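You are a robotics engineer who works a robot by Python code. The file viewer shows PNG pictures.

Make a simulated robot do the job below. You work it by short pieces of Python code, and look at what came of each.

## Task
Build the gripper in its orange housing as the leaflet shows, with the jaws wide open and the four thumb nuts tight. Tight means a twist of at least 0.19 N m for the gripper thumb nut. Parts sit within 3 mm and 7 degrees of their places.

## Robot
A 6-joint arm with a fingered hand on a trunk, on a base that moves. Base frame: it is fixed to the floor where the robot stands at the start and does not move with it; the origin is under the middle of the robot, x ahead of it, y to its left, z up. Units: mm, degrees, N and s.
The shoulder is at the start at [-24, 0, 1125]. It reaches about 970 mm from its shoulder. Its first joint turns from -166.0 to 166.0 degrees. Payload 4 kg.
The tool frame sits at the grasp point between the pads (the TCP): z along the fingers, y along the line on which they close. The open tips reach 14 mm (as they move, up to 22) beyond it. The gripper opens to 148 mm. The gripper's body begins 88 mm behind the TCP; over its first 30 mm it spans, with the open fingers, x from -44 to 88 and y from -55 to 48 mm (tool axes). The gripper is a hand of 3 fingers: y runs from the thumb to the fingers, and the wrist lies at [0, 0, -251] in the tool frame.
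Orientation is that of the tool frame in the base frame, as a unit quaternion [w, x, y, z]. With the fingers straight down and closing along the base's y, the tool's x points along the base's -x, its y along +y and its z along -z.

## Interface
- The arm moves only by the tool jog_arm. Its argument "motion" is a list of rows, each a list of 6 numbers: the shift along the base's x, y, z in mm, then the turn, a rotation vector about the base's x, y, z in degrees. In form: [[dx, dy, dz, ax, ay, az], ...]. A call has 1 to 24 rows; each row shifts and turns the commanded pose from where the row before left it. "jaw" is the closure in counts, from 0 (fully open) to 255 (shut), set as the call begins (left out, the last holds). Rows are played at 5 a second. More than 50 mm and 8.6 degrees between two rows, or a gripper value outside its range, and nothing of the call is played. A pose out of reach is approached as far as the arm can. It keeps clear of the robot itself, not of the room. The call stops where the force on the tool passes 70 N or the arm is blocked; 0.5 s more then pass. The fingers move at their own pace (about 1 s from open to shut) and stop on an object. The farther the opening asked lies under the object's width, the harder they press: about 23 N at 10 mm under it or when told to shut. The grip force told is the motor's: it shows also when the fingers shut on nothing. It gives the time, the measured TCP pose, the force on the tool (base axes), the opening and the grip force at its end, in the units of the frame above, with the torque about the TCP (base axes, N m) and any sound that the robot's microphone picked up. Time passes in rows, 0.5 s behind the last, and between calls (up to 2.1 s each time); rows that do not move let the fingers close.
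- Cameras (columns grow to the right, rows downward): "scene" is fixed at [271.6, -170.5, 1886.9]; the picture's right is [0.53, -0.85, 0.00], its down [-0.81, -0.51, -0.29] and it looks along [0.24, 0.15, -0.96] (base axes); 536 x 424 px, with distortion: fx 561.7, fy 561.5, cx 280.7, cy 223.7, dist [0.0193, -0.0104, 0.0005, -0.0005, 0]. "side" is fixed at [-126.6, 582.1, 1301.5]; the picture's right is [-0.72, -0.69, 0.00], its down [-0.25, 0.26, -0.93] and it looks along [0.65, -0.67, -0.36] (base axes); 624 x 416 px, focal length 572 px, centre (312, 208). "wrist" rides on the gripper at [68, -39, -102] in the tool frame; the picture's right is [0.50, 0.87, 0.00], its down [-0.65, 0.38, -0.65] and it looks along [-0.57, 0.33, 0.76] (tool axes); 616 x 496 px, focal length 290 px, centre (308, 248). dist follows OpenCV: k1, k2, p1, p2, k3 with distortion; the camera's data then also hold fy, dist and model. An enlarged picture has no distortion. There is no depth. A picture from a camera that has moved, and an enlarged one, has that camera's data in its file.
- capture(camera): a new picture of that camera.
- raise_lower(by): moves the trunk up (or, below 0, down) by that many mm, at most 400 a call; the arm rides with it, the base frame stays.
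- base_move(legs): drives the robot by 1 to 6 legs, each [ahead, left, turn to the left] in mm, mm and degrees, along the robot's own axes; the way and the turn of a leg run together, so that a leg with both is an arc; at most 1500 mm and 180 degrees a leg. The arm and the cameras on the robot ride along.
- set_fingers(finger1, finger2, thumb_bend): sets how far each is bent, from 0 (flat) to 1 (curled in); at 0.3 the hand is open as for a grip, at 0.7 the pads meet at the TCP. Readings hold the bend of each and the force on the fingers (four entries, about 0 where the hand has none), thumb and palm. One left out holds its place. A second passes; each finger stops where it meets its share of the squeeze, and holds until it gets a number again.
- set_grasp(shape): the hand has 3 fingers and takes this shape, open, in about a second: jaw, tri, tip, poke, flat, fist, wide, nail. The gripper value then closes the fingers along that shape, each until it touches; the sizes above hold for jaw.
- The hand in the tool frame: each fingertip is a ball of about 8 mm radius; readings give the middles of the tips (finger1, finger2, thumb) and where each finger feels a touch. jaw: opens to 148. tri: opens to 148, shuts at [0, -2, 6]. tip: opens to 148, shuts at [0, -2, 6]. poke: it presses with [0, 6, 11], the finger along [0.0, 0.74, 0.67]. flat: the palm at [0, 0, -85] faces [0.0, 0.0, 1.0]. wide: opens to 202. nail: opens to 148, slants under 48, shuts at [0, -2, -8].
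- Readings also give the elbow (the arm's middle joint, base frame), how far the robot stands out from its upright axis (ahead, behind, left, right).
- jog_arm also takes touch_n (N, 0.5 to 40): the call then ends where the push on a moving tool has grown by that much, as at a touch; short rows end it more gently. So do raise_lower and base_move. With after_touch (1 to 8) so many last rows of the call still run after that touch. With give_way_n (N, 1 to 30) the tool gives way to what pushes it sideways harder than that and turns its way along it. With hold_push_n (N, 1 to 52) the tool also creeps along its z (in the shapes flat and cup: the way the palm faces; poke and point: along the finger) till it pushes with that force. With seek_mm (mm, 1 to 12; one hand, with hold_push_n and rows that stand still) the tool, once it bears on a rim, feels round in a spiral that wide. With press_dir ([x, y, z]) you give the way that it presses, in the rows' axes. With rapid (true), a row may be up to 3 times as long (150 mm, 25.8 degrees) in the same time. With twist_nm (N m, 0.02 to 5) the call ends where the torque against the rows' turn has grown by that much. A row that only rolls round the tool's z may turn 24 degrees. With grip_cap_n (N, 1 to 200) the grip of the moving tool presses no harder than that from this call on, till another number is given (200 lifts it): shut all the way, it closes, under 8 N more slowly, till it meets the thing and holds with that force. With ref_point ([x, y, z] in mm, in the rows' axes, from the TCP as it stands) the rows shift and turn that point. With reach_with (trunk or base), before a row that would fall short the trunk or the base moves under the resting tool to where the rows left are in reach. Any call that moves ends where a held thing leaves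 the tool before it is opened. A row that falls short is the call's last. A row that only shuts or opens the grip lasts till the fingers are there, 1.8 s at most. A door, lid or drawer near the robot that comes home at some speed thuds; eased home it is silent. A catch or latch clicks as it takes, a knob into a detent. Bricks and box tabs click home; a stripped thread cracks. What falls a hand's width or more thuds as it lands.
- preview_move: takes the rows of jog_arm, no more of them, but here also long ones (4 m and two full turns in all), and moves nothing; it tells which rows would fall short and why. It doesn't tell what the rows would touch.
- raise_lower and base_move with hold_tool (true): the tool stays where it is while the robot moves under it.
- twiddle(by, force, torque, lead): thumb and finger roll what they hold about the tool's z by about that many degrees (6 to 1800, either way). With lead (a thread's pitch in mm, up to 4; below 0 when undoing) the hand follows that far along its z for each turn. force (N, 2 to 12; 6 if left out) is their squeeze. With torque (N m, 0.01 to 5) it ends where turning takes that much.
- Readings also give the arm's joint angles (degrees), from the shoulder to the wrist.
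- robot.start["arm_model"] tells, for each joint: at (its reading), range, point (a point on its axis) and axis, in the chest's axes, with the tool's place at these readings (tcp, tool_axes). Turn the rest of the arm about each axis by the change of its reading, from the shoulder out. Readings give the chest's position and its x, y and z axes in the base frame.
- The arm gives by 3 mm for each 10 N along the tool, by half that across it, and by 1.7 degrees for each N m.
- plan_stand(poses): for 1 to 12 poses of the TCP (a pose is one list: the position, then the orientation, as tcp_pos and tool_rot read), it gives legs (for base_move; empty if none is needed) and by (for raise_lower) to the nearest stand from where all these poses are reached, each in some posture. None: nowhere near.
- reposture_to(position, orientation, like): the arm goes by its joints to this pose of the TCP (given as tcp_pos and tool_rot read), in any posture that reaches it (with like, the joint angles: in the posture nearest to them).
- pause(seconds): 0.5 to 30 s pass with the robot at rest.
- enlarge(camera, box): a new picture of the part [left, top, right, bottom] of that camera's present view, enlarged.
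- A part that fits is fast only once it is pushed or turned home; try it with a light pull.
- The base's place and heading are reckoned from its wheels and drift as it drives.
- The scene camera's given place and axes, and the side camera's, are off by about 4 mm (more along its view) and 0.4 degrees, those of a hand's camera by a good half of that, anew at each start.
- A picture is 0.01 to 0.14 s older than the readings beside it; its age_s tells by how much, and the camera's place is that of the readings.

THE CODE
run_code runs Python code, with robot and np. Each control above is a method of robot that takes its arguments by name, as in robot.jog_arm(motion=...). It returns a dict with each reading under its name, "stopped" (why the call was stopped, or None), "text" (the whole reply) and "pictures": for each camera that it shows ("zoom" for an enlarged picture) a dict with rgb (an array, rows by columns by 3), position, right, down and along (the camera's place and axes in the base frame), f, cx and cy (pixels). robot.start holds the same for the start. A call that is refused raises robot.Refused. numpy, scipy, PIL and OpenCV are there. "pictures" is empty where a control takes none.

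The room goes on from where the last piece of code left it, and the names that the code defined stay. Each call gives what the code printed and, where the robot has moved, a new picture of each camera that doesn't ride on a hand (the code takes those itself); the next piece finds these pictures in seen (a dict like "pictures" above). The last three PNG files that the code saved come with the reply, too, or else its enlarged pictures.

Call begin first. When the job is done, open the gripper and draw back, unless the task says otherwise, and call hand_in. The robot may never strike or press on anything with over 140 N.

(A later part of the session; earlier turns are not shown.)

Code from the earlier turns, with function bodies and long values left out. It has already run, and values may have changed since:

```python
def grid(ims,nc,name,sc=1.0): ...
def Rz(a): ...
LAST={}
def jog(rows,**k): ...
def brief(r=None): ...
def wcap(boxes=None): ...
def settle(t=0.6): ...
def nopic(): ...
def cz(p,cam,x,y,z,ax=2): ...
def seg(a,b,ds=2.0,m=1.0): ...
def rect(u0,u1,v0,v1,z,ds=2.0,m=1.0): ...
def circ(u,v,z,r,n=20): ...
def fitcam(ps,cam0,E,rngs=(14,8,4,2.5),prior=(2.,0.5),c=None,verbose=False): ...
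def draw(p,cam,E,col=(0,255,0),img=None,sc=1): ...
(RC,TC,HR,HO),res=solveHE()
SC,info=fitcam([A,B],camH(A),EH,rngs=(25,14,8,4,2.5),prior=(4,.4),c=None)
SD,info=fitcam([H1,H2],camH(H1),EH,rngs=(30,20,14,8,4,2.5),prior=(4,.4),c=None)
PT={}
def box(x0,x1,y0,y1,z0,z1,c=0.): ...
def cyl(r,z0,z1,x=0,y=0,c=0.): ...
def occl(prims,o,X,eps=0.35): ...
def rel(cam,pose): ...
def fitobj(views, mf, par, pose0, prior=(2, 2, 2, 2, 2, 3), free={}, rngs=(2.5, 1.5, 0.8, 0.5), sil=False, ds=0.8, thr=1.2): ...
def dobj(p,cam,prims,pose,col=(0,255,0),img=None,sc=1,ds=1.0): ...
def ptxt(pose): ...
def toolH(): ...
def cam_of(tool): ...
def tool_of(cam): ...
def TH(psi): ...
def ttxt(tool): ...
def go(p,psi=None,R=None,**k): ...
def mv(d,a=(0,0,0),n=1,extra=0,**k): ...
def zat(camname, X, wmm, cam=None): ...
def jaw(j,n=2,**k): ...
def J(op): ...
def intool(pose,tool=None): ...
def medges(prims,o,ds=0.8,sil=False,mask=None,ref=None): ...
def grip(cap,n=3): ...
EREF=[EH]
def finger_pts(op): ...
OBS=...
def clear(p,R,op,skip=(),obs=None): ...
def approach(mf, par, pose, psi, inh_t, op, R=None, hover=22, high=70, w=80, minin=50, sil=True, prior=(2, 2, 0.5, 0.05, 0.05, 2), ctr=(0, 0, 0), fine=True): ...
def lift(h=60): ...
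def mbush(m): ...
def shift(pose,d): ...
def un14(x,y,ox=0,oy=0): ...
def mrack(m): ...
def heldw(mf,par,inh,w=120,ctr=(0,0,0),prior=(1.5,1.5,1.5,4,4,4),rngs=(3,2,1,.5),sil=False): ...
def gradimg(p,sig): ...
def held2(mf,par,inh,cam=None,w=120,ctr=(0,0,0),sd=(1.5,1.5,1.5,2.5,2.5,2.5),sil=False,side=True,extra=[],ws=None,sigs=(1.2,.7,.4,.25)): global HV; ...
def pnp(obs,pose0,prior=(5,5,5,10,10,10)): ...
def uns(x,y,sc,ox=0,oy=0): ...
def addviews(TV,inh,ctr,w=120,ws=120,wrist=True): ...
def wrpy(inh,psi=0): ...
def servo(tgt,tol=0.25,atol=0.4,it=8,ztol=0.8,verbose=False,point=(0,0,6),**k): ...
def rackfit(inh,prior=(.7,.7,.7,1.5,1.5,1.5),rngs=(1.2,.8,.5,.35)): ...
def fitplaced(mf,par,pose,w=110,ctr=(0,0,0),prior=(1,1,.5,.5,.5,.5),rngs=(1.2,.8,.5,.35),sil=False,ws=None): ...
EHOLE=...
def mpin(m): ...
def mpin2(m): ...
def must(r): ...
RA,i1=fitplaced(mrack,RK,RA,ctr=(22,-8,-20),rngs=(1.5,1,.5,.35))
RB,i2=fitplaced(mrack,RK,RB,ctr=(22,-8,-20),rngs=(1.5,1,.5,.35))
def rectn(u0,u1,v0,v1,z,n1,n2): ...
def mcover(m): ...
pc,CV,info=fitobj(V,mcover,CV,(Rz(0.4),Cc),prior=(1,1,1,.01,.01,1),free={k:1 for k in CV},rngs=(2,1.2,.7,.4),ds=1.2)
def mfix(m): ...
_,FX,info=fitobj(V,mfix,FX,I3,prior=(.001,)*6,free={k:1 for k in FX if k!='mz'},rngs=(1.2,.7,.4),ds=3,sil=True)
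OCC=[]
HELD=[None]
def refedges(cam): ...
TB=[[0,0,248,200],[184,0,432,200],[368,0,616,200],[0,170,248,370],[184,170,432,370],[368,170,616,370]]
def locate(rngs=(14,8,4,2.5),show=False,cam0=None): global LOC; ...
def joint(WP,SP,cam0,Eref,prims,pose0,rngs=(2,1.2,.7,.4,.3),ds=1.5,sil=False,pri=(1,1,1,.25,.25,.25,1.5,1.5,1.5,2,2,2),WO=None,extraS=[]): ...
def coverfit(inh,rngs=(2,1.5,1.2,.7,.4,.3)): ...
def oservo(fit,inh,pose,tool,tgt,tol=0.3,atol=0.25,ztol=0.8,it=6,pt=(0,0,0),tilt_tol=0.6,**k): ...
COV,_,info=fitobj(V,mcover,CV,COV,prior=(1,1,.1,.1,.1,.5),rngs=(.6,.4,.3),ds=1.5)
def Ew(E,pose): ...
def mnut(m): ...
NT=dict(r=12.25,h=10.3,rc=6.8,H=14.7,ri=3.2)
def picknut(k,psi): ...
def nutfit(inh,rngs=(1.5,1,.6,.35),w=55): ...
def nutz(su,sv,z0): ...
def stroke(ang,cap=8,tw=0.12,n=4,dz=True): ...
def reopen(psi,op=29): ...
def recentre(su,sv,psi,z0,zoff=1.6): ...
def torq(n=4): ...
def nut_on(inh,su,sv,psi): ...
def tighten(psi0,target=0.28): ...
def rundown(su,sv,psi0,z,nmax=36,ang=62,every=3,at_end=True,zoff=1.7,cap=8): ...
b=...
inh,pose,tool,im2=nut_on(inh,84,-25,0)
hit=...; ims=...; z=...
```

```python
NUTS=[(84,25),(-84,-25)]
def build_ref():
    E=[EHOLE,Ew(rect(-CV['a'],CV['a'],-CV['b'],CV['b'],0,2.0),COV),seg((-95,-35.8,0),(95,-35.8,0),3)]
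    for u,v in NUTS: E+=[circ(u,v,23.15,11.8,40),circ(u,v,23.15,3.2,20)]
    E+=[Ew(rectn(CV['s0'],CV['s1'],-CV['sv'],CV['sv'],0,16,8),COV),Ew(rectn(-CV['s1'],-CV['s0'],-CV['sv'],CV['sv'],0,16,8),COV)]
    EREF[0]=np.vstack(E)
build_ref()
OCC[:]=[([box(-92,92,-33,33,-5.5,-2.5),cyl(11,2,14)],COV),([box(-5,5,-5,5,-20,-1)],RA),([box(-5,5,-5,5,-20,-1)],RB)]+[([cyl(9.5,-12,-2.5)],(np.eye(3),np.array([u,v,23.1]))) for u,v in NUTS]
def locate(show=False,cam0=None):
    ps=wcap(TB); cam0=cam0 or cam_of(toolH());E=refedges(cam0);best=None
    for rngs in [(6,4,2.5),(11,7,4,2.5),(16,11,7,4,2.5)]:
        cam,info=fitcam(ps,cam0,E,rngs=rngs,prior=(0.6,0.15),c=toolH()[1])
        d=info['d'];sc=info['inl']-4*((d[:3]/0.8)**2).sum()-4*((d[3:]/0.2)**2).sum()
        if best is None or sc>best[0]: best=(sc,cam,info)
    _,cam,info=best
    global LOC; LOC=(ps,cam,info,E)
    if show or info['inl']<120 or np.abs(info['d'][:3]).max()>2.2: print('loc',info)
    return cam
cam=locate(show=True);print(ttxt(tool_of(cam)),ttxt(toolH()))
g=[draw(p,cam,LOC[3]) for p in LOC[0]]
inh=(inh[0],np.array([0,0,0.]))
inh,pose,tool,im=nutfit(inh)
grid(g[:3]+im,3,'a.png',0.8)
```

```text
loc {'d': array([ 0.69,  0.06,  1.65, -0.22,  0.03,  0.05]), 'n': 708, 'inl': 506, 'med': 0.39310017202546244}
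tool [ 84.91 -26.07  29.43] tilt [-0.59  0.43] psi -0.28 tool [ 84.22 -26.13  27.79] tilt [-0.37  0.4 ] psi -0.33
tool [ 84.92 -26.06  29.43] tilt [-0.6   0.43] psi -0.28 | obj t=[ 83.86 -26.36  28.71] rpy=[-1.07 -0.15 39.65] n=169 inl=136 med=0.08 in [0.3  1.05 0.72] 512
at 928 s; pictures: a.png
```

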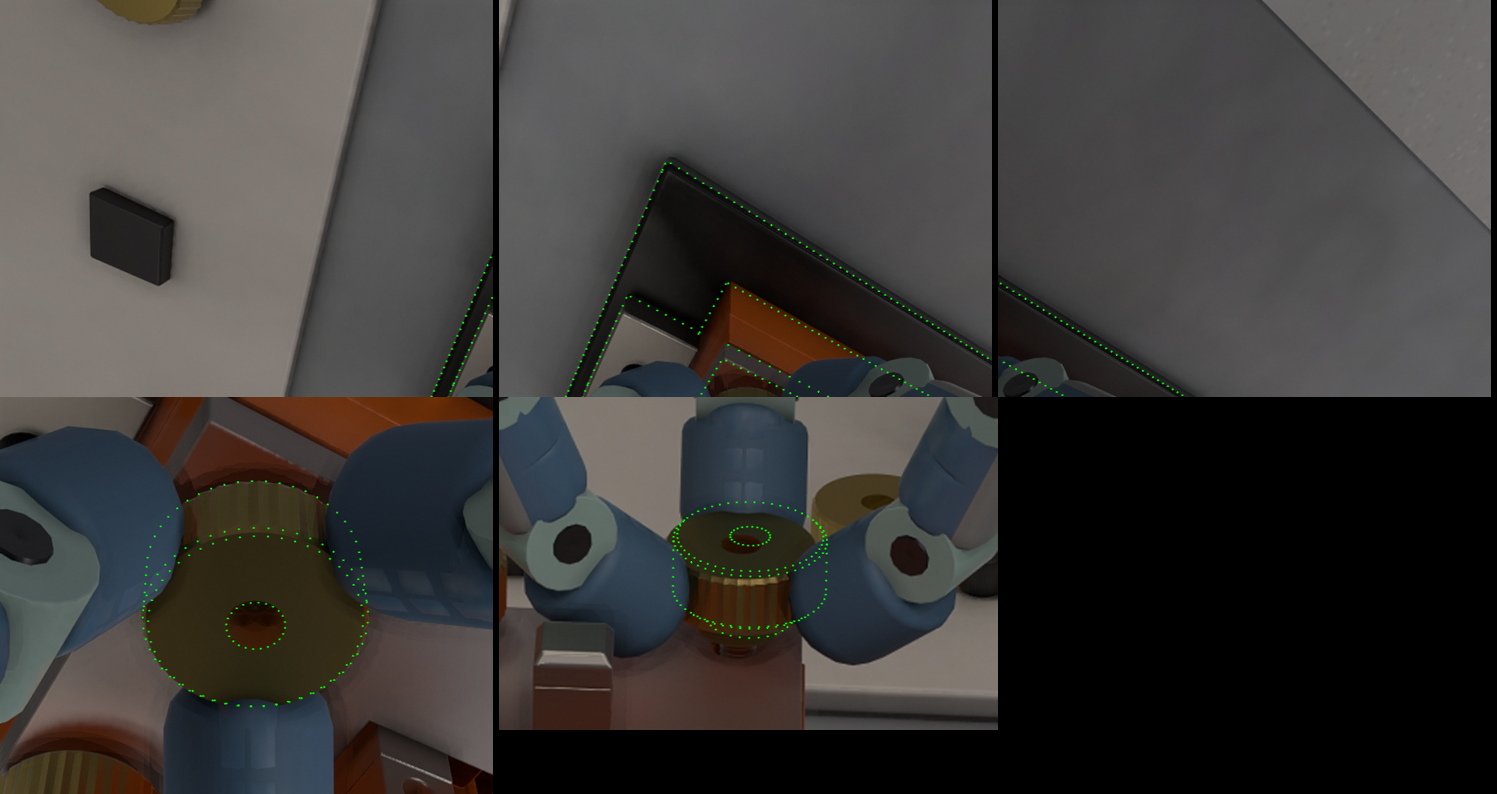

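```python
def refedges(cam):
    P=mfix(FX)
    E=medges(P,cam[1],2.5,True)[0];E=E[E[:,2]>FX['pz']-2]
    Ec=medges(P[3:],cam[1],1.5,False)[0];Ec=Ec[(Ec[:,2]>FX['cz']-.1)&(abs(Ec[:,0])>96)];Ec=Ec[~occl(P,cam[1],Ec[:,:3])]
    E=np.vstack([E,Ec,EREF[0]])
    oc=list(OCC)
    if HELD[0]:
        t=tool_of(cam);oc.append((HELD[0][0],(t[0]@HELD[0][1][0],t[1]+t[0]@HELD[0][1][1])))
    for pr,ps in oc:
        E=E[~occl(pr,rel(cam,ps)[1],(E[:,:3]-ps[1])@ps[0],eps=-2.0)]
    # drop what the fingers hide
    t=tool_of(cam);F=finger_pts(LAST['opening'])[:-2];C=F[:,:3]@t[0].T+t[1]-cam[1];D=E[:,:3]-cam[1];L=np.linalg.norm(D,axis=1);D=D/L[:,None]
    al=D@C.T;d2=(C**2).sum(1)[None]-al**2
    return E[~((d2<(F[:,3]+1.5)[None]**2)&(al<L[:,None])).any(1)]
def nutz(su,sv,z0):
    cam=cam_of(toolH());pose=(np.eye(3),np.array([su,sv,z0]));X=pose[1]-[0,0,6]
    WP=wcap(TB);W=zat('wrist',X,60,cam);S=zat('side',X,80)
    pose,_,i0=fitobj([(S,SD)],mnut,NT,pose,prior=(.02,.1,1,.02,.02,.01),rngs=(1.2,.8,.5,.35),sil=True,ds=.5)
    cam,pose,info=joint(WP,[S],cam,refedges(cam),mnut(NT),pose,rngs=(1.8,1.2,.7,.4,.3),ds=.5,sil=True,pri=(.6,.6,.6,.15,.15,.15,.05,.05,.3,.02,.02,.01),WO=[W])
    return pose,tool_of(cam),[dobj(W,cam,mnut(NT),pose,ds=2),dobj(S,SD,mnut(NT),pose,ds=2)],info
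pose,tool,ims,info=nutz(84,-25,27.1);print(pose[1],ttxt(tool),info)
print(ttxt(tool_of(locate(show=True))))
grid(ims,2,'a.png',0.8)
```

```text
[ 83.94 -25.01  27.21] tool [ 84.82 -24.73  27.89] tilt [-0.36  0.34] psi -0.35 467/590 95/103 116/128
loc {'d': array([ 0.55,  1.35,  0.13,  0.02, -0.09, -0.04]), 'n': 603, 'inl': 488, 'med': 0.27766510026808816}
tool [ 84.78 -24.78  27.92] tilt [-0.34  0.31] psi -0.36
at 928 s; pictures: a.png
```

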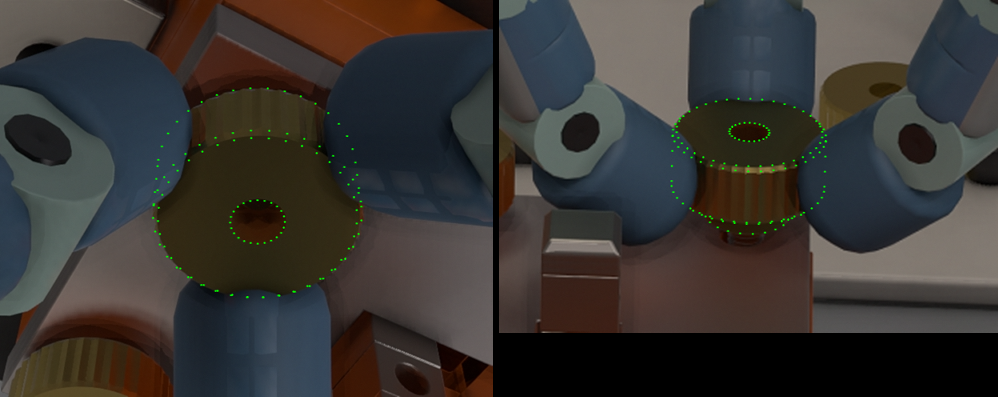

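```python
mv([-0.4,0,-0.7])
z,hit,ims=rundown(84,-25,0,27.1,nmax=6,at_end=False,zoff=2.0)
if z<26.6 and not hit:
    z,hit,ims=rundown(84,-25,0,z,nmax=27,at_end=False,zoff=2.0)
if hit and z<23.5:
    reopen(0);recentre(84,-25,0,23.1,1.6);b=tighten(0)
    if b<0.27:
        reopen(0);recentre(84,-25,0,23.1,1.6);b=tighten(0)
    reopen(0);z,ims=recentre(84,-25,0,23.1,1.6)
grid(ims,2,'a.png',0.7)
```

```text
nut z 26.71 406/541 163/194 172/183 err [-0.27 -0.02  2.13] [ 0.56 -0.07 -0.22]
nut z 26.19 446/546 174/202 174/180 err [ 0.53 -0.05 -0.01] [-0.01 -0.04  0.13]
[0.01, 0.02, -0.02, 0.01, 0.05, 0.02]
nut z 25.70 445/531 180/208 175/185 err [-0.56 -0.13 -0.59] [-0.03 -0.12 -0.06]
nut z 25.18 448/555 190/211 168/179 err [-0.28 -0.2  -0.99] [ 0.08 -0.08 -0.12]
nut z 24.72 477/567 173/207 168/177 err [ 0.5   0.01 -0.22] [-0.02  0.29 -0.14]
nut z 24.29 455/543 176/211 169/178 err [ 0.02  0.08 -0.59] [-0.11  0.2  -0.02]
nut z 23.72 446/548 182/211 169/180 err [ 0.15 -0.14 -1.13] [ 0.15 -0.19 -0.17]
nut z 23.35 454/552 172/202 166/175 err [-0.51  0.24  0.18] [-0.05 -0.23 -0.24]
[0.03, 0.02, 0.01, 0.04, 0.01, 0.01, 0.04, 0.0, 0.03, 0.01, 0.01, -0.02, 0.04, 0.05, 0.02, 0.02, 0.02, -0.01, 0.03, 0.19] stopped in row 4: the torque grew by the amount asked; the c after 62
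nut z 23.25 455/545 181/202 178/183 err [-0.67  0.15 -0.36] [-0.04  0.36 -0.46]
[0.12, 0.15, 0.18, 0.2, 0.21, 0.2, 0.24, 0.19, 0.21, 0.09] 23.5 [3.23, -5.19, -0.14] []
nut z 23.24 424/550 160/195 164/174 err [ 0.26  0.28 -0.37] [-0.16  0.23 -0.14]
[-0.06, 0.0, 0.06, 0.12, 0.23, 0.24, 0.27, 0.23, 0.26, 0.27, 0.27, 0.28, 0.29] 23.3 [0.1, 0.52, 0.07] []
nut z 23.17 425/545 126/142 140/142 err [-0.3  -0.11 -0.27] [-0.1   0.42 -0.13]
at 1125 s; pictures: scene, side, a.png
```

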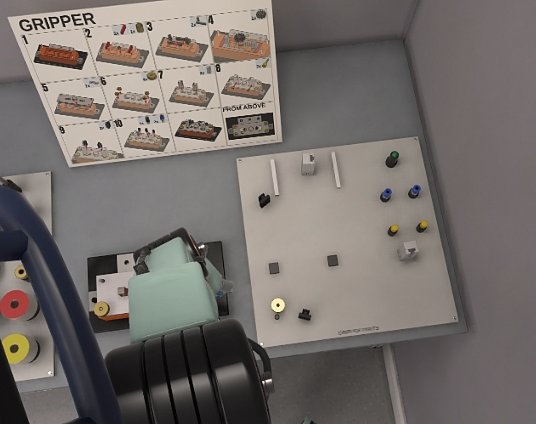

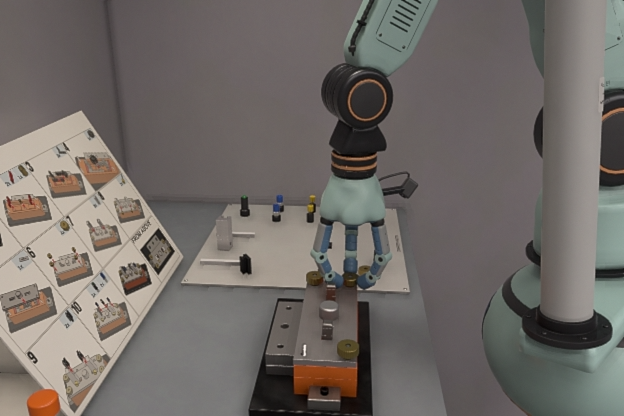

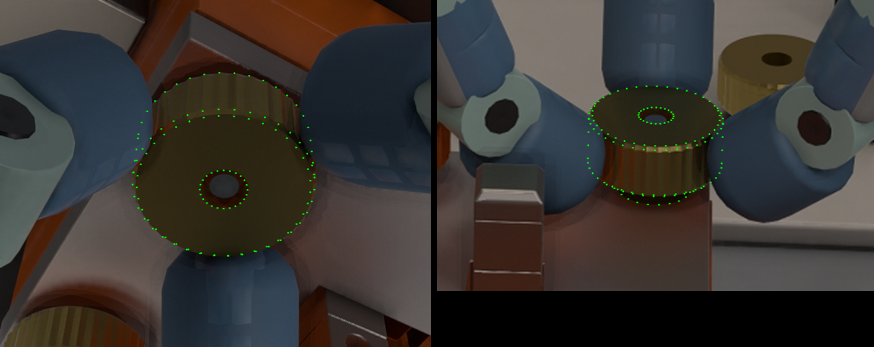

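```python
print(LAST['text'])
r=settle();print(r['opening'],r['fingertips'],r['finger forces'],r['ft_torque'])
cam=cam_of(toolH());grid([zat('wrist',[84,-25,18],70,cam),zat('side',[84,-25,18],90)],2,'a.png',0.8)
```

```text
time: 1125.5
tcp_pos: [332.0, 28.7, 928.0]
tool_rot: [0.002, -0.342, 0.94, -0.003]
contact_force: [-0.7, -0.7, 0.2]
ft_torque: [0.03, 0.0, -0.01]
opening: 27.3
grip_force: 0.0
shape: tip
bend: [0.64, 0.64, 0.63]
finger forces: [0.0, 0.1, 0.0, 0.0, 0.2, 0.1]
fingertips: [[17.5, 12.0, 4.7], [-17.5, 11.4, 5.6], [0.3, -19.1, 4.3]]
joint angles: [-48.3, 10.1, 0.0, 140.0, -14.3, 25.4, -69.2]
elbow: [233.5, -122.0, 1477.4]
joints allow a turn about the tool's z of: [240.0, -100.0]
trunk travel left (down, up): [-275.0, 42.0]
robot x, y, heading: [140.9, -201.4, -0.2]
stands out: [260.0, 278.0, 356.0, 260.0]
chest position: [86.2, -198.1, 1131.2]
chest axes: [[0.9912, -0.0031, -0.1322], [0.0032, 1.0, 0.0], [0.1322, -0.0004, 0.9912]]
27.2 [[17.5, 12.0, 4.7], [-17.8, 10.9, 6.3], [0.3, -19.1, 4.3]] [0.1, 0.2, 0.1, 0.1, 0.2, 0.0] [-0.02, 0.0, 0.02]
at 1126 s; pictures: scene, side, a.png
```

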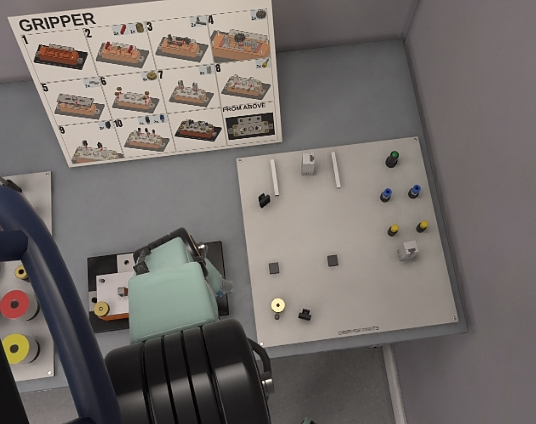

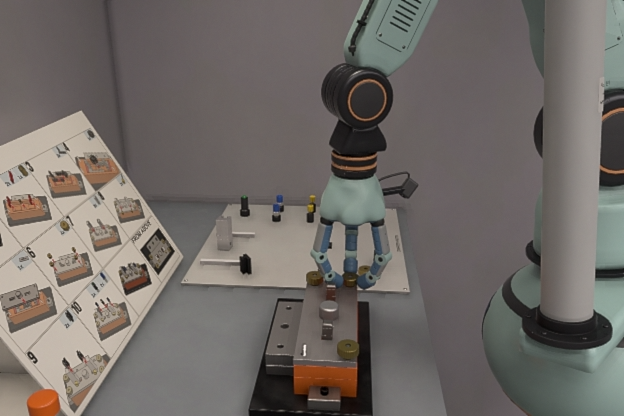

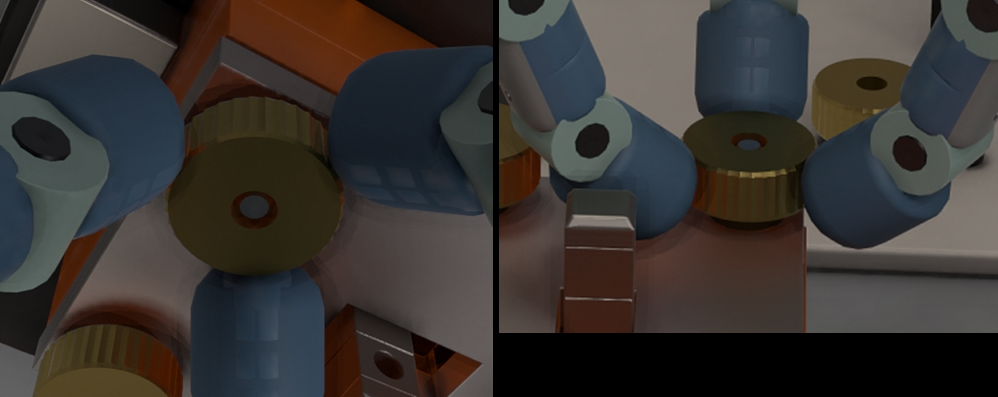

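```python
jaw(J(34),2);mv([0,0,45],n=4)
NUTS.append((84,-25));build_ref();OCC.append(([cyl(9.5,-12,-2.5)],(np.eye(3),np.array([84,-25,23.1]))))
print(clear(PT['nut1']+[0,0,1],TH(-60),33,['nut1']))
inh,ims=picknut('nut1',-60)
must(go([0,20,68],0));must(go([-80,25,56],0));settle()
inh,pose,tool,im=nutfit(inh)
must(go([-82,25,56],60))
bot=inh[1]+inh[0]@[0,0,-NT['H']];bot[:2]=(bot[:2]+inh[1][:2])/2
R=TH(60);tg=(R,np.array([-84,25,24.])-R@bot)
must(go(tg[1]+[0,0,4],R=R,touch_n=3))
cam=servo(tg,tol=0.3,step=3,touch_n=3,point=bot,it=6)
r=mv([0,0,-13.5],n=15,touch_n=2.5);brief();print(ttxt(toolH()))
pose,tool,im2,info=nutz(-84,25,27.1);print(pose[1],ttxt(tool),info)
grid(im+im2,4,'a.png',0.7)
```

```text
[(3.7, 'peg'), (6.5, 'pad2')]
tool [215.45 -51.78  -8.97] tilt [ 0.01 -0.22] psi -59.65 | obj t=[214.29 -52.19 -30.83] rpy=[0. 0. 0.] n=142 inl=130 med=0.08 in tool [ 1.21  0.32 21.86]
tool [213.77 -52.86 -29.77] tilt [-0.1  -0.24] psi -59.77 | obj t=[213.33 -52.08 -30.62] rpy=[ 0.  0. -0.] n=140 inl=121 med=0.08 in tool [-0.02  0.9   0.85]
fine [-0.43  0.78  0.15]
open 20.0 grip 4.0 [3.7, 3.8, 0.1, 0.0, 4.2, 0.0] [[17.2, 8.8, 5.0], [-16.1, 8.4, 6.0], [0.1, -17.2, 5.8]] [-0.2, 0.0, 1.0]
open 19.8 grip 7.6 [6.6, 7.6, 0.0, 0.0, 7.3, 0.0] [[15.7, 10.6, 5.5], [-16.1, 8.4, 6.0], [0.0, -16.0, 5.8]] [0.9, 0.0, -1.1]
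tool [-79.7   24.95  57.03] tilt [-0.04  0.27] psi 0.13 | obj t=[-81.05  24.18  55.94] rpy=[ 1.81  0.33 59.9 ] n=226 inl=213 med=0.06 in [0.77 1.34 1.1 ] 609
servo 6 err [-0.22 -0.12 -0.22] [-0.03 -0.01  0.23]
pos [266.3 190.9 932.1] rpy [-0.01 -0.16 99.82] F [0.4, 0.3, -2.7] T [-0.05, -0.01, 0.03] open 19.5 grip 6.8 STOP:stopped in row 13: the force on the tool changed by as much as was asked; the commanded pose now lies on the row's line, as far along as the tool got
tool [-82.66  27.03  28.45] tilt [0.18 0.01] psi 59.97
[-84.09  25.06  27.45] tool [-83.61  26.86  29.3 ] tilt [-0.2   0.02] psi 59.96 226/313 100/105 45/58
at 1154 s; pictures: scene, side, a.png
```

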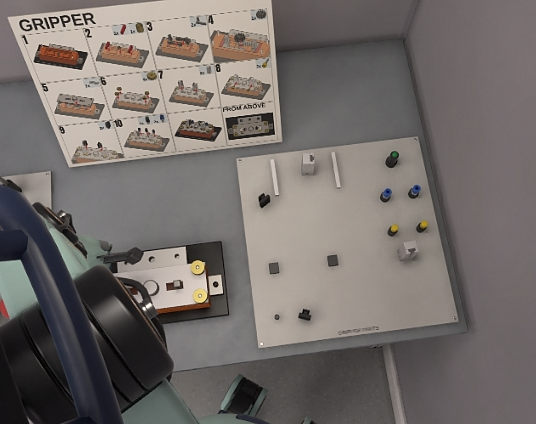

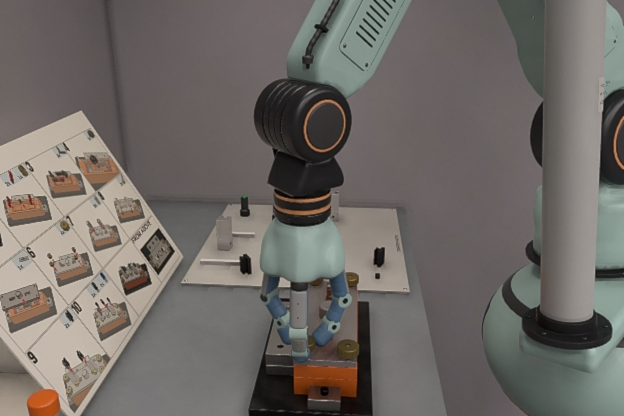

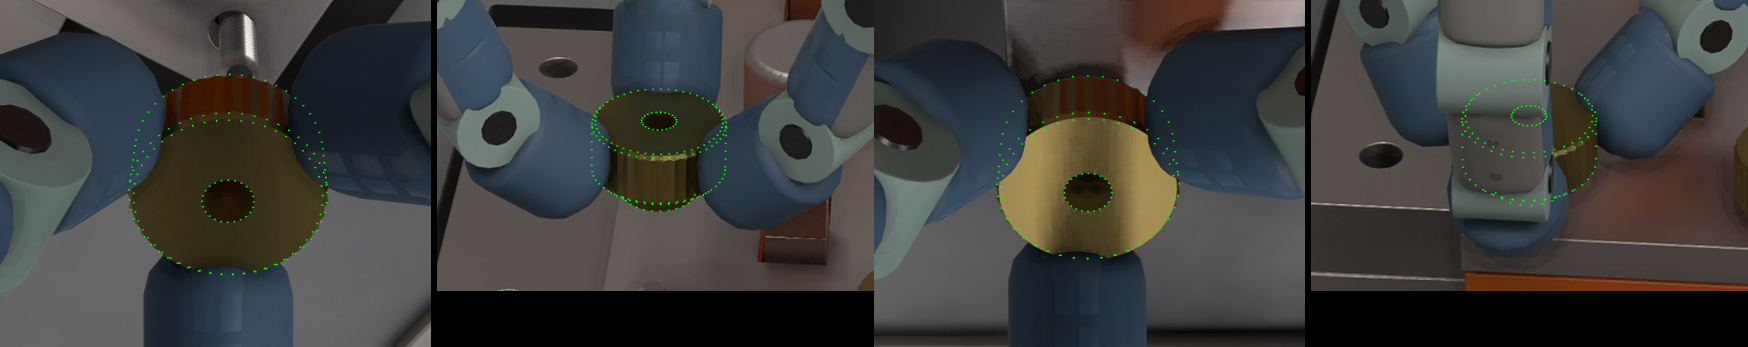

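```python
mv([0,0,-1.0]);jaw(J(29),2)
z,ims=recentre(-84,25,60,27.2,1.8)
z,hit,ims=rundown(-84,25,60,27.1,nmax=6,at_end=True,zoff=2.0)
if z<26.6 and not hit:
    z,hit,ims=rundown(-84,25,60,z,nmax=27,at_end=True,zoff=2.0)
def tight2(su,sv,psi0,target=0.28,nmax=19):
    # starts open, above or around the nut
    jaw(J(33),2);t=toolH()
    if t[1][2]<40: mv([0,0,20],n=3)
    go([su,sv,44],psi0);jaw(J(30),2);go([su,sv,24.8],psi0,touch_n=4,step=6)
    recentre(su,sv,psi0,23.15,1.5)
    jaw(255,1,grip_cap_n=200);jog([[0]*6]*10);best=0;log=[round(torq(2),2)]
    for k in range(nmax):
        r=mv([0,0,0],[0,0,-3],n=1);T=(r['ft_torque'][2]+2*torq(2))/3;best=max(best,T);log.append(round(T,2))
        if T>target or T<best-0.06 or r['stopped']: break
    print(log,LAST['grip_force'],LAST['mean force'])
    jaw(J(33),3);return best
if hit and z<23.6:
    for i in range(3):
        b=tight2(-84,25,60)
        if b>0.28: break
grid(ims,2,'a.png',0.7)
```

```text
nut z 27.36 252/312 179/200 80/87 err [-0.34 -1.41  0.28] [-0.12  0.04  0.17]
nut z 26.59 209/332 79/105 150/169 err [-0.38  1.01  1.12] [0.16 0.19 0.48]
nut z 26.14 414/524 188/202 165/185 err [-0.29 -0.95 -1.24] [-0.27  0.07  0.12]
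[0.02, 0.03, 0.03, 0.03, 0.05, 0.05]
nut z 25.63 408/517 167/198 152/177 err [-0.01 -0.69 -0.5 ] [-0.04 -0.07 -0.29]
nut z 25.13 398/523 157/196 156/177 err [-0.43 -0.17 -0.03] [-0.28 -0.05 -0.12]
nut z 24.60 404/528 160/199 174/186 err [ 0.18 -0.3  -0.64] [0.   0.23 0.12]
nut z 24.12 404/519 159/198 156/170 err [ 0.35  0.19 -0.92] [ 0.1   0.06 -0.19]
nut z 23.65 407/523 169/201 165/174 err [-0.16 -0.1  -0.9 ] [-0.09 -0.12 -0.18]
nut z 23.23 402/525 159/188 151/165 err [0.39 0.1  0.06] [-0.02  0.11  0.02]
[0.03, 0.04, 0.05, 0.03, 0.03, -0.03, 0.03, 0.04, -0.01, 0.03, 0.03, 0.0, 0.0, 0.04, 0.01, 0.02, 0.03, 0.02, 0.1, 0.18] stopped in row 4: the torque grew by the amount asked; the c after 62
nut z 23.32 240/303 181/207 72/91 err [ 0.91 -0.46 -0.43] [ 0.37  0.21 -0.02]
[0.08, 0.15, 0.19, 0.19, 0.19, 0.2, 0.21, 0.25, 0.23, 0.23, 0.23, 0.25, 0.25, 0.29] 23.0 [-0.39, -0.13, -0.23]
at 1330 s; pictures: scene, side, a.png
```

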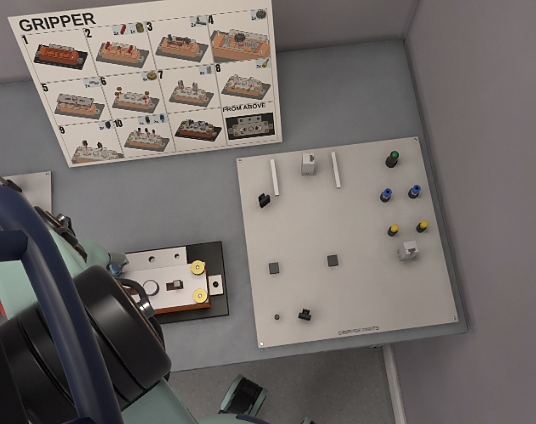

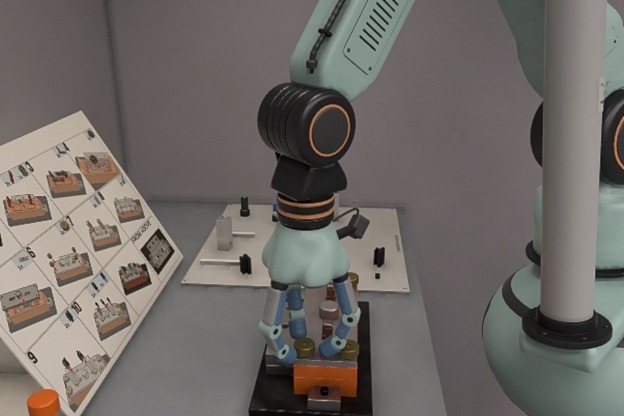

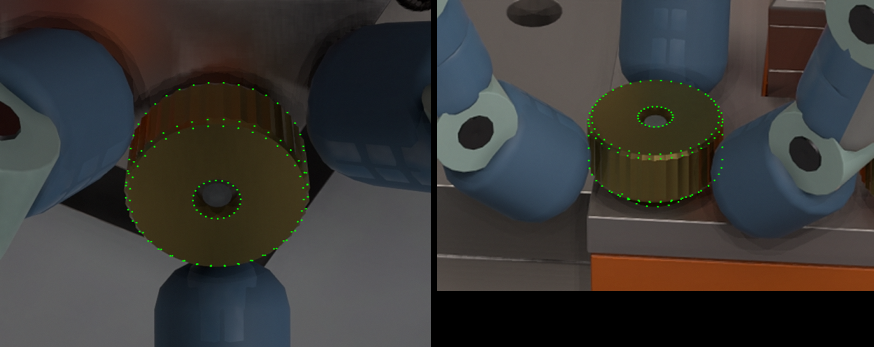

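```python
NUTS.append((-84,25));build_ref();OCC.append(([cyl(9.5,-12,-2.5)],(np.eye(3),np.array([-84,25,23.1]))))
for su,sv,ps in [(-84,25,60),(-84,-25,2),(84,25,62),(84,-25,0)]:
    t=toolH()[1]
    if abs(t[0]-su)>50:
        mv([0,0,22],n=3);go([-55,-5,60]);go([su,sv,60],ps)
    print(su,sv,tight2(su,sv,ps,target=0.275,nmax=12))
mv([0,0,50],n=4);nopic()
```

```text
nut z 23.19 269/361 186/208 70/87 err [ 0.37 -0.02 -0.24] [-0.01  0.38  0.03]
[0.01, 0.06, 0.11, 0.23, 0.31] 23.1 [0.22, -0.03, -0.21]
-84 25 0.3133333333333333
nut z 23.08 444/522 178/196 168/184 err [-0.47  0.78  0.31] [ 0.18 -0.05  0.31]
[-0.05, 0.0, 0.04, 0.06, 0.15, 0.24, 0.24, 0.25, 0.27, 0.27, 0.26, 0.28] 22.8 [-0.74, -0.15, -0.1]
-84 -25 0.28
nut z 23.22 625/789 185/199 100/126 err [-0.24 -0.29 -1.42] [-0.01  0.15  0.05]
[-0.06, -0.02, 0.03, 0.1, 0.2, 0.27, 0.29] 22.6 [-0.63, -1.2, -1.21]
84 25 0.29
nut z 23.14 509/607 181/201 183/190 err [-0.05 -0.01  0.5 ] [ 0.29 -0.31 -0.15]
[-0.01, 0.02, 0.09, 0.19, 0.29] 23.7 [0.39, -0.06, 0.51]
84 -25 0.29
at 1415 s; pictures: scene, side
```

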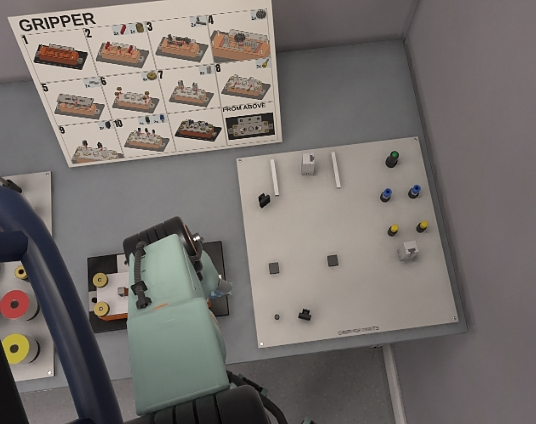

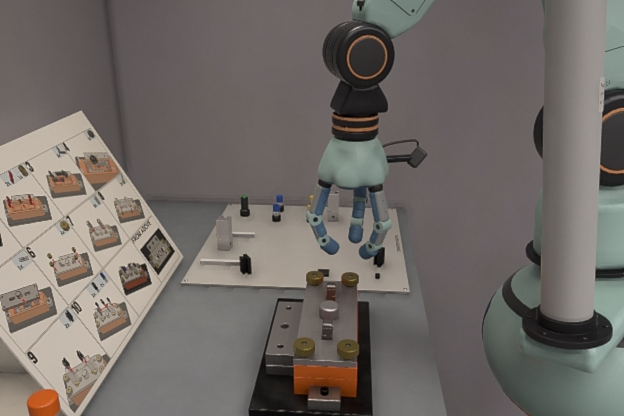

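```python
go([100,0,90],-30)
J1=np.array([304,206,14.7]);J2=np.array([459,13,14.7])
JV1=[(zat('scene',J1-[0,0,25],80),SC),(zat('side',J1-[0,0,30],130),SD)]
JV2=[(zat('scene',J2-[0,0,25],80),SC),(zat('side',J2-[0,0,30],130),SD)]
PD1=np.array([213,145,-15]);PD2=np.array([262,-71,-15])
PV1=[(zat('scene',PD1-[0,0,12],60),SC),(zat('side',PD1-[0,0,15],70),SD)]
PV2=[(zat('scene',PD2-[0,0,12],60),SC),(zat('side',PD2-[0,0,15],70),SD)]
jaw(J(100),1);go([304,190,90],-30);go([304,200,55],-110);settle();cam=cam_of(toolH());JV1.append((zat('wrist',J1-[0,0,25],100,cam),cam))
go([304,200,55],50);settle();cam=cam_of(toolH());JV1.append((zat('wrist',J1-[0,0,25],100,cam),cam))
grid([p for p,c in JV1+JV2],3,'a.png',1.1)
```

```text
at 1429 s; pictures: scene, side
```

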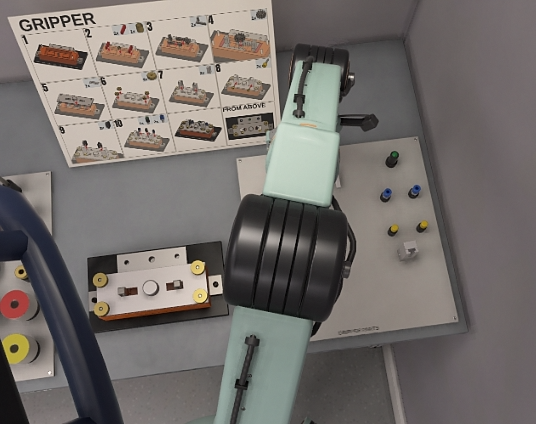

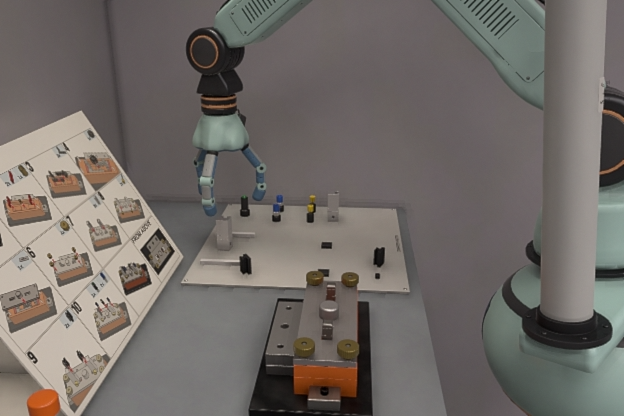

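```python
grid([p for p,c in JV1+JV2],3,'a.png',1.0)
```

```text
at 1429 s; pictures: a.png
```

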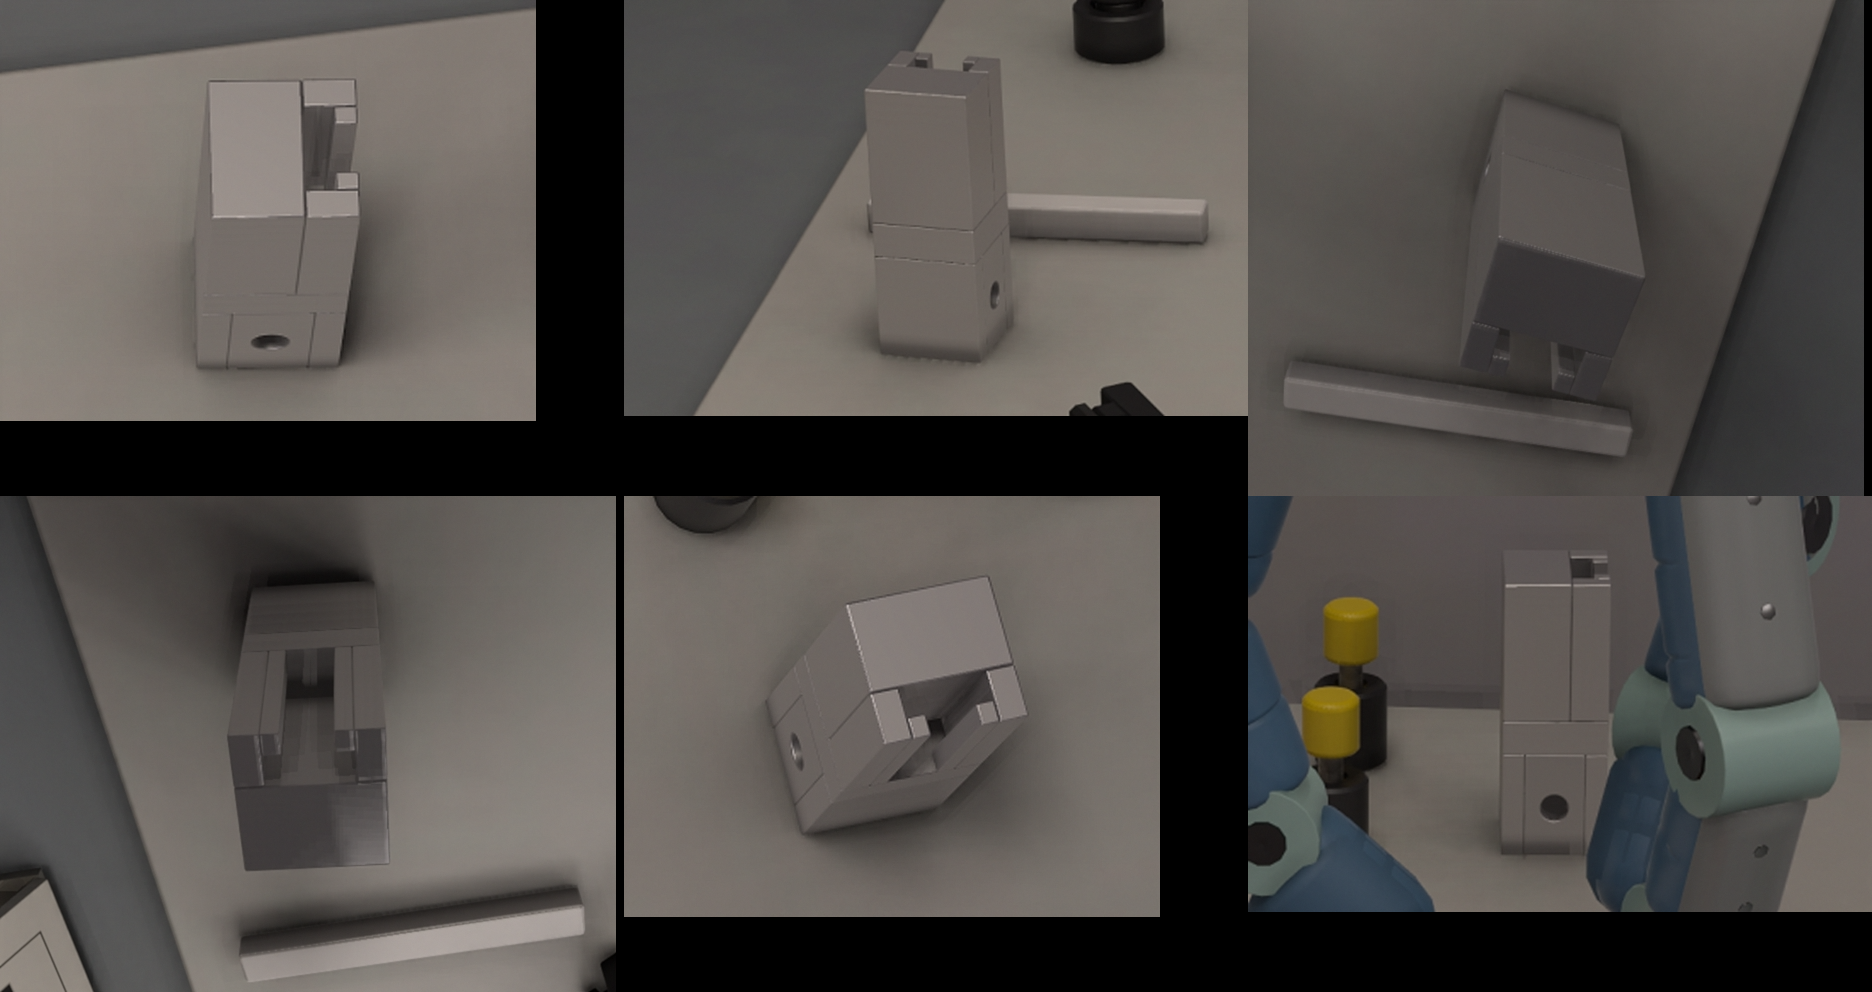

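```python
p,c=JV1[0];Q=np.array([cz(p,c,x,y,14.7) for x,y in [(208,82),(355,80),(358,216),(212,216)]]);C1=Q.mean(0);d=Q[1]+Q[2]-Q[0]-Q[3];y1=np.degrees(np.arctan2(d[1],d[0]));print(C1,y1)
for n,(x,y) in dict(c0=(208,82),c2=(358,216),back=(302,150),wallB=(320,105),wallF=(322,191),lipB=(336,122),lipF=(338,174)).items(): print(n,Rz(y1).T@(cz(p,c,x,y,14.7)-C1))
p,c=JV2[0];Q=np.array([cz(p,c,x-624,y-496,14.7) for x,y in [(989,576),(1026,713),(885,742),(847,604)]]);C2=Q.mean(0);d=Q[1]+Q[2]-Q[0]-Q[3];y2=np.degrees(np.arctan2(d[1],d[0]));print(C2,y2)
p,c=JV2[1]
for n,(x,y) in dict(hole=(1553,807),holeL=(1539,807),bot=(1553,853),sockL=(1524,830),sockR=(1584,830),socktop=(1553,755),slotbot=(1553,721),top=(1553,585)).items(): print(n,Rz(y2).T@(cz(p,c,x-1248,y-496,C2[0]-11,0)-C2))
def mjaw(m):
    a,b=m['a'],m['b']
    return [box(-a,m['xs'],-b,b,-30,0),box(m['xs'],a,m['ys'],b,-30,0),box(m['xs'],a,-b,-m['ys'],-30,0),box(-a,a,-b,b,-m['h'],-30)]
def mjaws(m):
    a,b=m['a'],m['b']
    return [box(-a,a,-b,b,-m['h'],0),('edge',seg((m['xs'],-b,0),(m['xs'],b,0),.8))]
JW=dict(a=11,b=11,h=60,xs=3,ys=7.2)
pj1,m,info=fitobj(JV1[:2],mjaws,JW,(Rz(y1),C1),prior=(1,1,1,.01,.01,2),free=dict(a=.5,b=.5,h=.5,xs=.5),rngs=(1,.6,.4));print(ptxt(pj1),m,info)
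pj2,m,info=fitobj(JV2[:2],mjaws,JW,(Rz(y2),C2),prior=(1,1,1,.01,.01,2),free=dict(a=.5,b=.5,h=.5,xs=.5),rngs=(1,.6,.4));print(ptxt(pj2),m,info)
grid([p for p,c in PV1+PV2],2,'a.png',1.0)
```

```text
[305.1  205.26  14.7 ] -7.082434789478864
c0 [-10.86  10.65   0.  ]
c2 [ 10.72 -10.81  -0.  ]
back [ 2.75 -0.29 -0.  ]
wallB [ 5.56  6.86 -0.  ]
wallF [ 5.54 -6.82 -0.  ]
lipB [ 7.86  4.13 -0.  ]
lipF [ 7.95 -4.14 -0.  ]
[460.33  13.91  14.7 ] -86.31792874579583
hole [ -0.43 -11.   -49.4 ]
holeL [ -3.34 -10.81 -49.5 ]
bot [ -0.27 -11.01 -59.76]
sockL [ -6.39 -10.61 -54.77]
sockR [  6.1  -11.42 -54.36]
socktop [ -0.6  -10.98 -37.78]
slotbot [ -0.71 -10.98 -30.23]
top [ -1.16 -10.95  -0.35]
t=[305.17 205.45  14.25] rpy=[-0.    0.   -6.63] {'a': np.float64(10.925148909813608), 'b': np.float64(10.901102101504932), 'h': np.float64(59.90151511033424), 'xs': np.float64(2.682782149203277), 'ys': 7.2} n=694 inl=568 med=0.06
Traceback (most recent call last):
  File "code17", line 87, in fitobj
    x=least_squares(ff,x).x
      ~~~~~~~~~~~~~^^^^^^
  File "code17", line 85, in ff
    r=f(x);s=max(0.1,rng/4);r=np.sign(r)*np.sqrt(np.log1p((r/s)**2))*0.5
  File "code17", line 81, in f
    if ks: E=medges(pm2,oc,ds,sil,mask,pm)[0]
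             ~~~~~~^^^^^^^^^^^^^^^^^^^^^^^
  File "code23", line 41, in medges
    return E[mask],mask
           ~^^^^^^
IndexError: boolean index did not match indexed array along axis 0; size of axis is 401 but size of corresponding boolean axis is 402
at 1429 s; pictures: none, as the robot has not moved
```

```python
JW=dict(a=10.92,b=10.92,h=59.9,xs=2.7,ys=6.85)
def mjaws(m):
    a,b=m['a'],m['b']
    return [box(-a,a,-b,b,-m['h'],0)]
pj2,m,info=fitobj(JV2[:2],mjaws,JW,(Rz(y2),C2),prior=(1,1,1,.01,.01,2),rngs=(1,.6,.4));print(ptxt(pj2),info)
def jawfit(inh,rngs=(1.5,1,.6,.35),pri=(.6,.6,.6,.15,.15,.15,1,1,1,2,2,2)):
    HELD[0]=(mjaws(JW),inh)
    cam=locate();tool=tool_of(cam);pose=(tool[0]@inh[0],tool[1]+tool[0]@inh[1]);X=shift(pose,[0,0,-32])[1]
    W=zat('wrist',X,90,cam);S=zat('side',X,110)
    pose,_,info=fitobj([(W,cam),(S,SD)],mjaws,JW,pose,prior=pri[6:],rngs=rngs)
    inh=intool(pose,tool);HELD[0]=(mjaws(JW),inh)
    print(ttxt(tool),'| obj',ptxt(pose),info,'bottom',shift(pose,[0,0,-60])[1],LOC[2]['inl'])
    return inh,pose,tool,[dobj(W,cam,mjaws(JW),pose,ds=2),dobj(S,SD,mjaws(JW),pose,ds=2)]
mv([0,0,15]);go([304,200,70],-96.6,astep=8)
inh,ims=approach(mjaws,JW,(pj1[0],pj1[1]+[-.3,-1,.3]),-96.6,[0,-4,-6],40,w=90,hover=28,high=60,sil=False,minin=150,ctr=(0,0,-25))
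if inh:
    grip(4,1);grip(9);del OBS['jaw1']
    inh,im=heldw(mjaws,JW,inh,w=90,ctr=(0,0,-25),rngs=(2,1.2,.7,.4));ims=[ims[-1],im]
    mv([0,0,6],n=2);settle(2)
    inh,im=heldw(mjaws,JW,inh,w=90,ctr=(0,0,-25),rngs=(2,1.2,.7,.4));ims+=[im,zat('side',J1-[0,0,20],130)]
grid(ims,4,'a.png',0.75)
```

```text
t=[460.75  14.21  14.28] rpy=[  0.     0.   -85.85] n=703 inl=593 med=0.06
tool [304.9  207.42  36.13] tilt [-0.23 -0.13] psi -96.82 | obj t=[304.43 203.39  14.21] rpy=[ 0.05 -0.02 -6.81] n=365 inl=323 med=0.05 in tool [-0.1  -4.01 21.93]
tool [304.87 208.33   8.43] tilt [-0.23 -0.13] psi -96.82 | obj t=[304.41 204.86  13.76] rpy=[ 0.03 -0.02 -6.77] n=337 inl=275 med=0.04 in tool [ 0.07 -3.51 -5.32]
open 21.6 grip 3.6 [3.7, 3.7, 0.0, 0.0, 3.1, 0.0] [[16.9, 9.3, 6.1], [-17.4, 9.1, 6.0], [0.0, -17.3, 6.2]] [-0.4, 0.5, -0.6]
open 21.6 grip 9.1 [7.8, 7.8, 0.0, 0.0, 6.4, 0.0] [[17.3, 8.6, 4.8], [-16.1, 8.7, 6.0], [0.7, -16.1, 5.2]] [-0.4, -0.2, 0.4]
in hand [ 0.02 -4.58 -6.01] world rpy [ 2.85 -0.06 -1.31] n=128 inl=95 med=0.12
in hand [ 0.26 -4.01 -6.37] world rpy [ 2.18 -0.15 -3.8 ] n=149 inl=113 med=0.08
at 1445 s; pictures: scene, side, a.png
```

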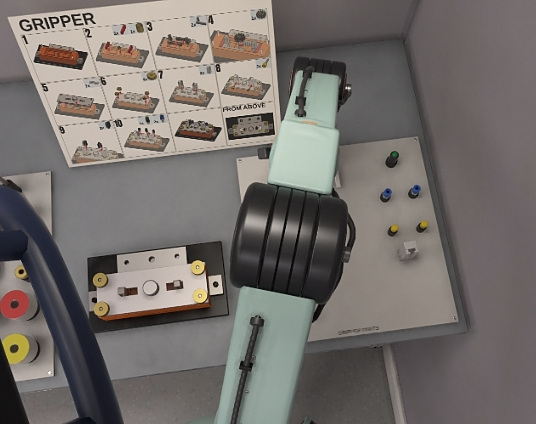

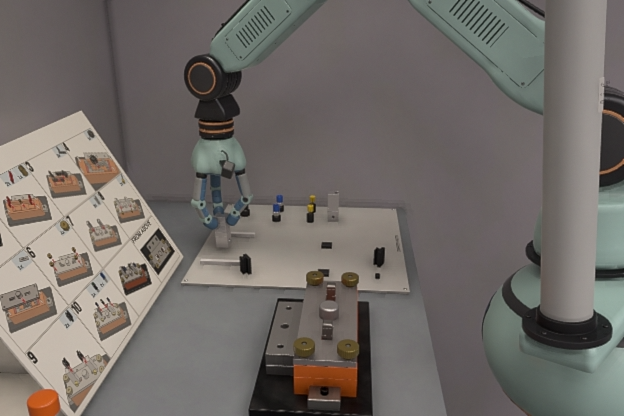

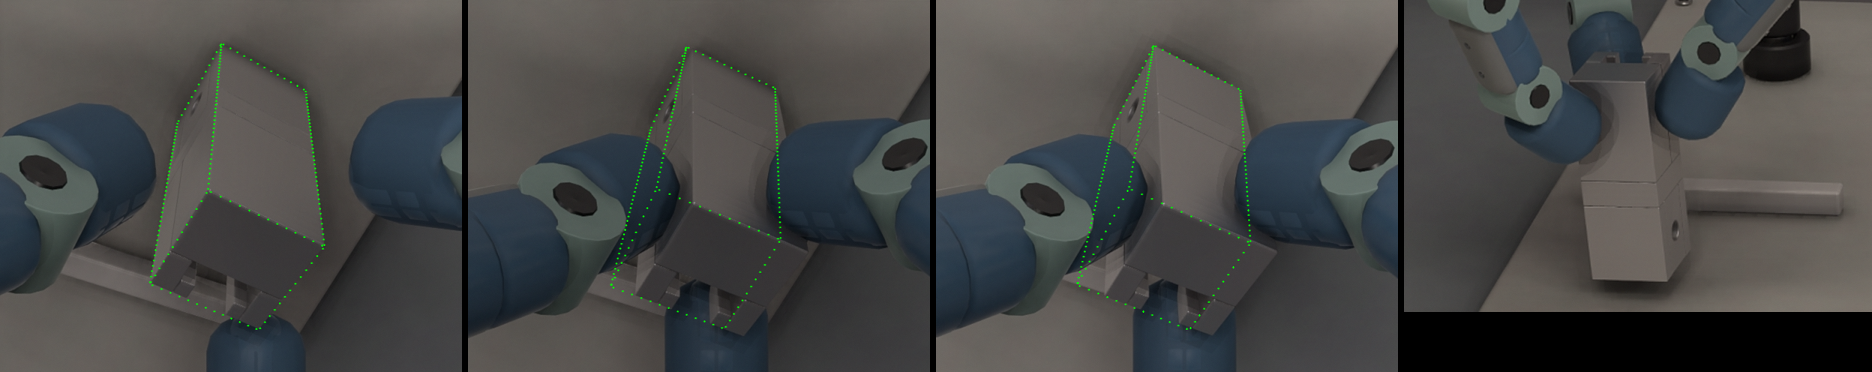

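```python
def wview(inh,ctr,w):
    tool=toolH();X=tool[1]+tool[0]@(inh[1]+inh[0]@np.array(ctr,float));return zat('wrist',X,w,cam_of(tool))
W=wview(inh,(0,0,-25),90);a=10.92;CT=(RC,TC)
ob=[(W,CT,(-a,-a,0),uns(1162,202,.75,936)),(W,CT,(-a,a,0),uns(1276,250,.75,936)),(W,CT,(a,a,0),uns(1213,333,.75,936)),(W,CT,(-a,-a,-59.9),uns(1155,46,.75,936)),(W,CT,(-a,a,-59.9),uns(1243,90,.75,936))]
inh,res=pnp(ob,inh,prior=(2,5,1,10,10,10));print(inh[1],wrpy(inh,-96.6),res.std())
inh,im=heldw(mjaws,JW,inh,w=90,ctr=(0,0,-25),rngs=(1,.7,.4),prior=(1,1,1,2,2,2))
settle(4)
inh,im2=heldw(mjaws,JW,inh,w=90,ctr=(0,0,-25),rngs=(1,.7,.4),prior=(1,1,1,2,2,2))
grid([im,im2],2,'a.png',0.75)
```

```text
[ 0.4   1.72 -5.66] [-2.22 -0.44 -4.67] 0.15119639974596719
in hand [ 0.72  1.24 -6.21] world rpy [-2.94 -0.48 -5.36] n=250 inl=236 med=0.02
in hand [ 0.66  0.98 -6.05] world rpy [-1.46 -0.27 -5.3 ] n=248 inl=233 med=0.02
at 1449 s; pictures: scene, side, a.png
```

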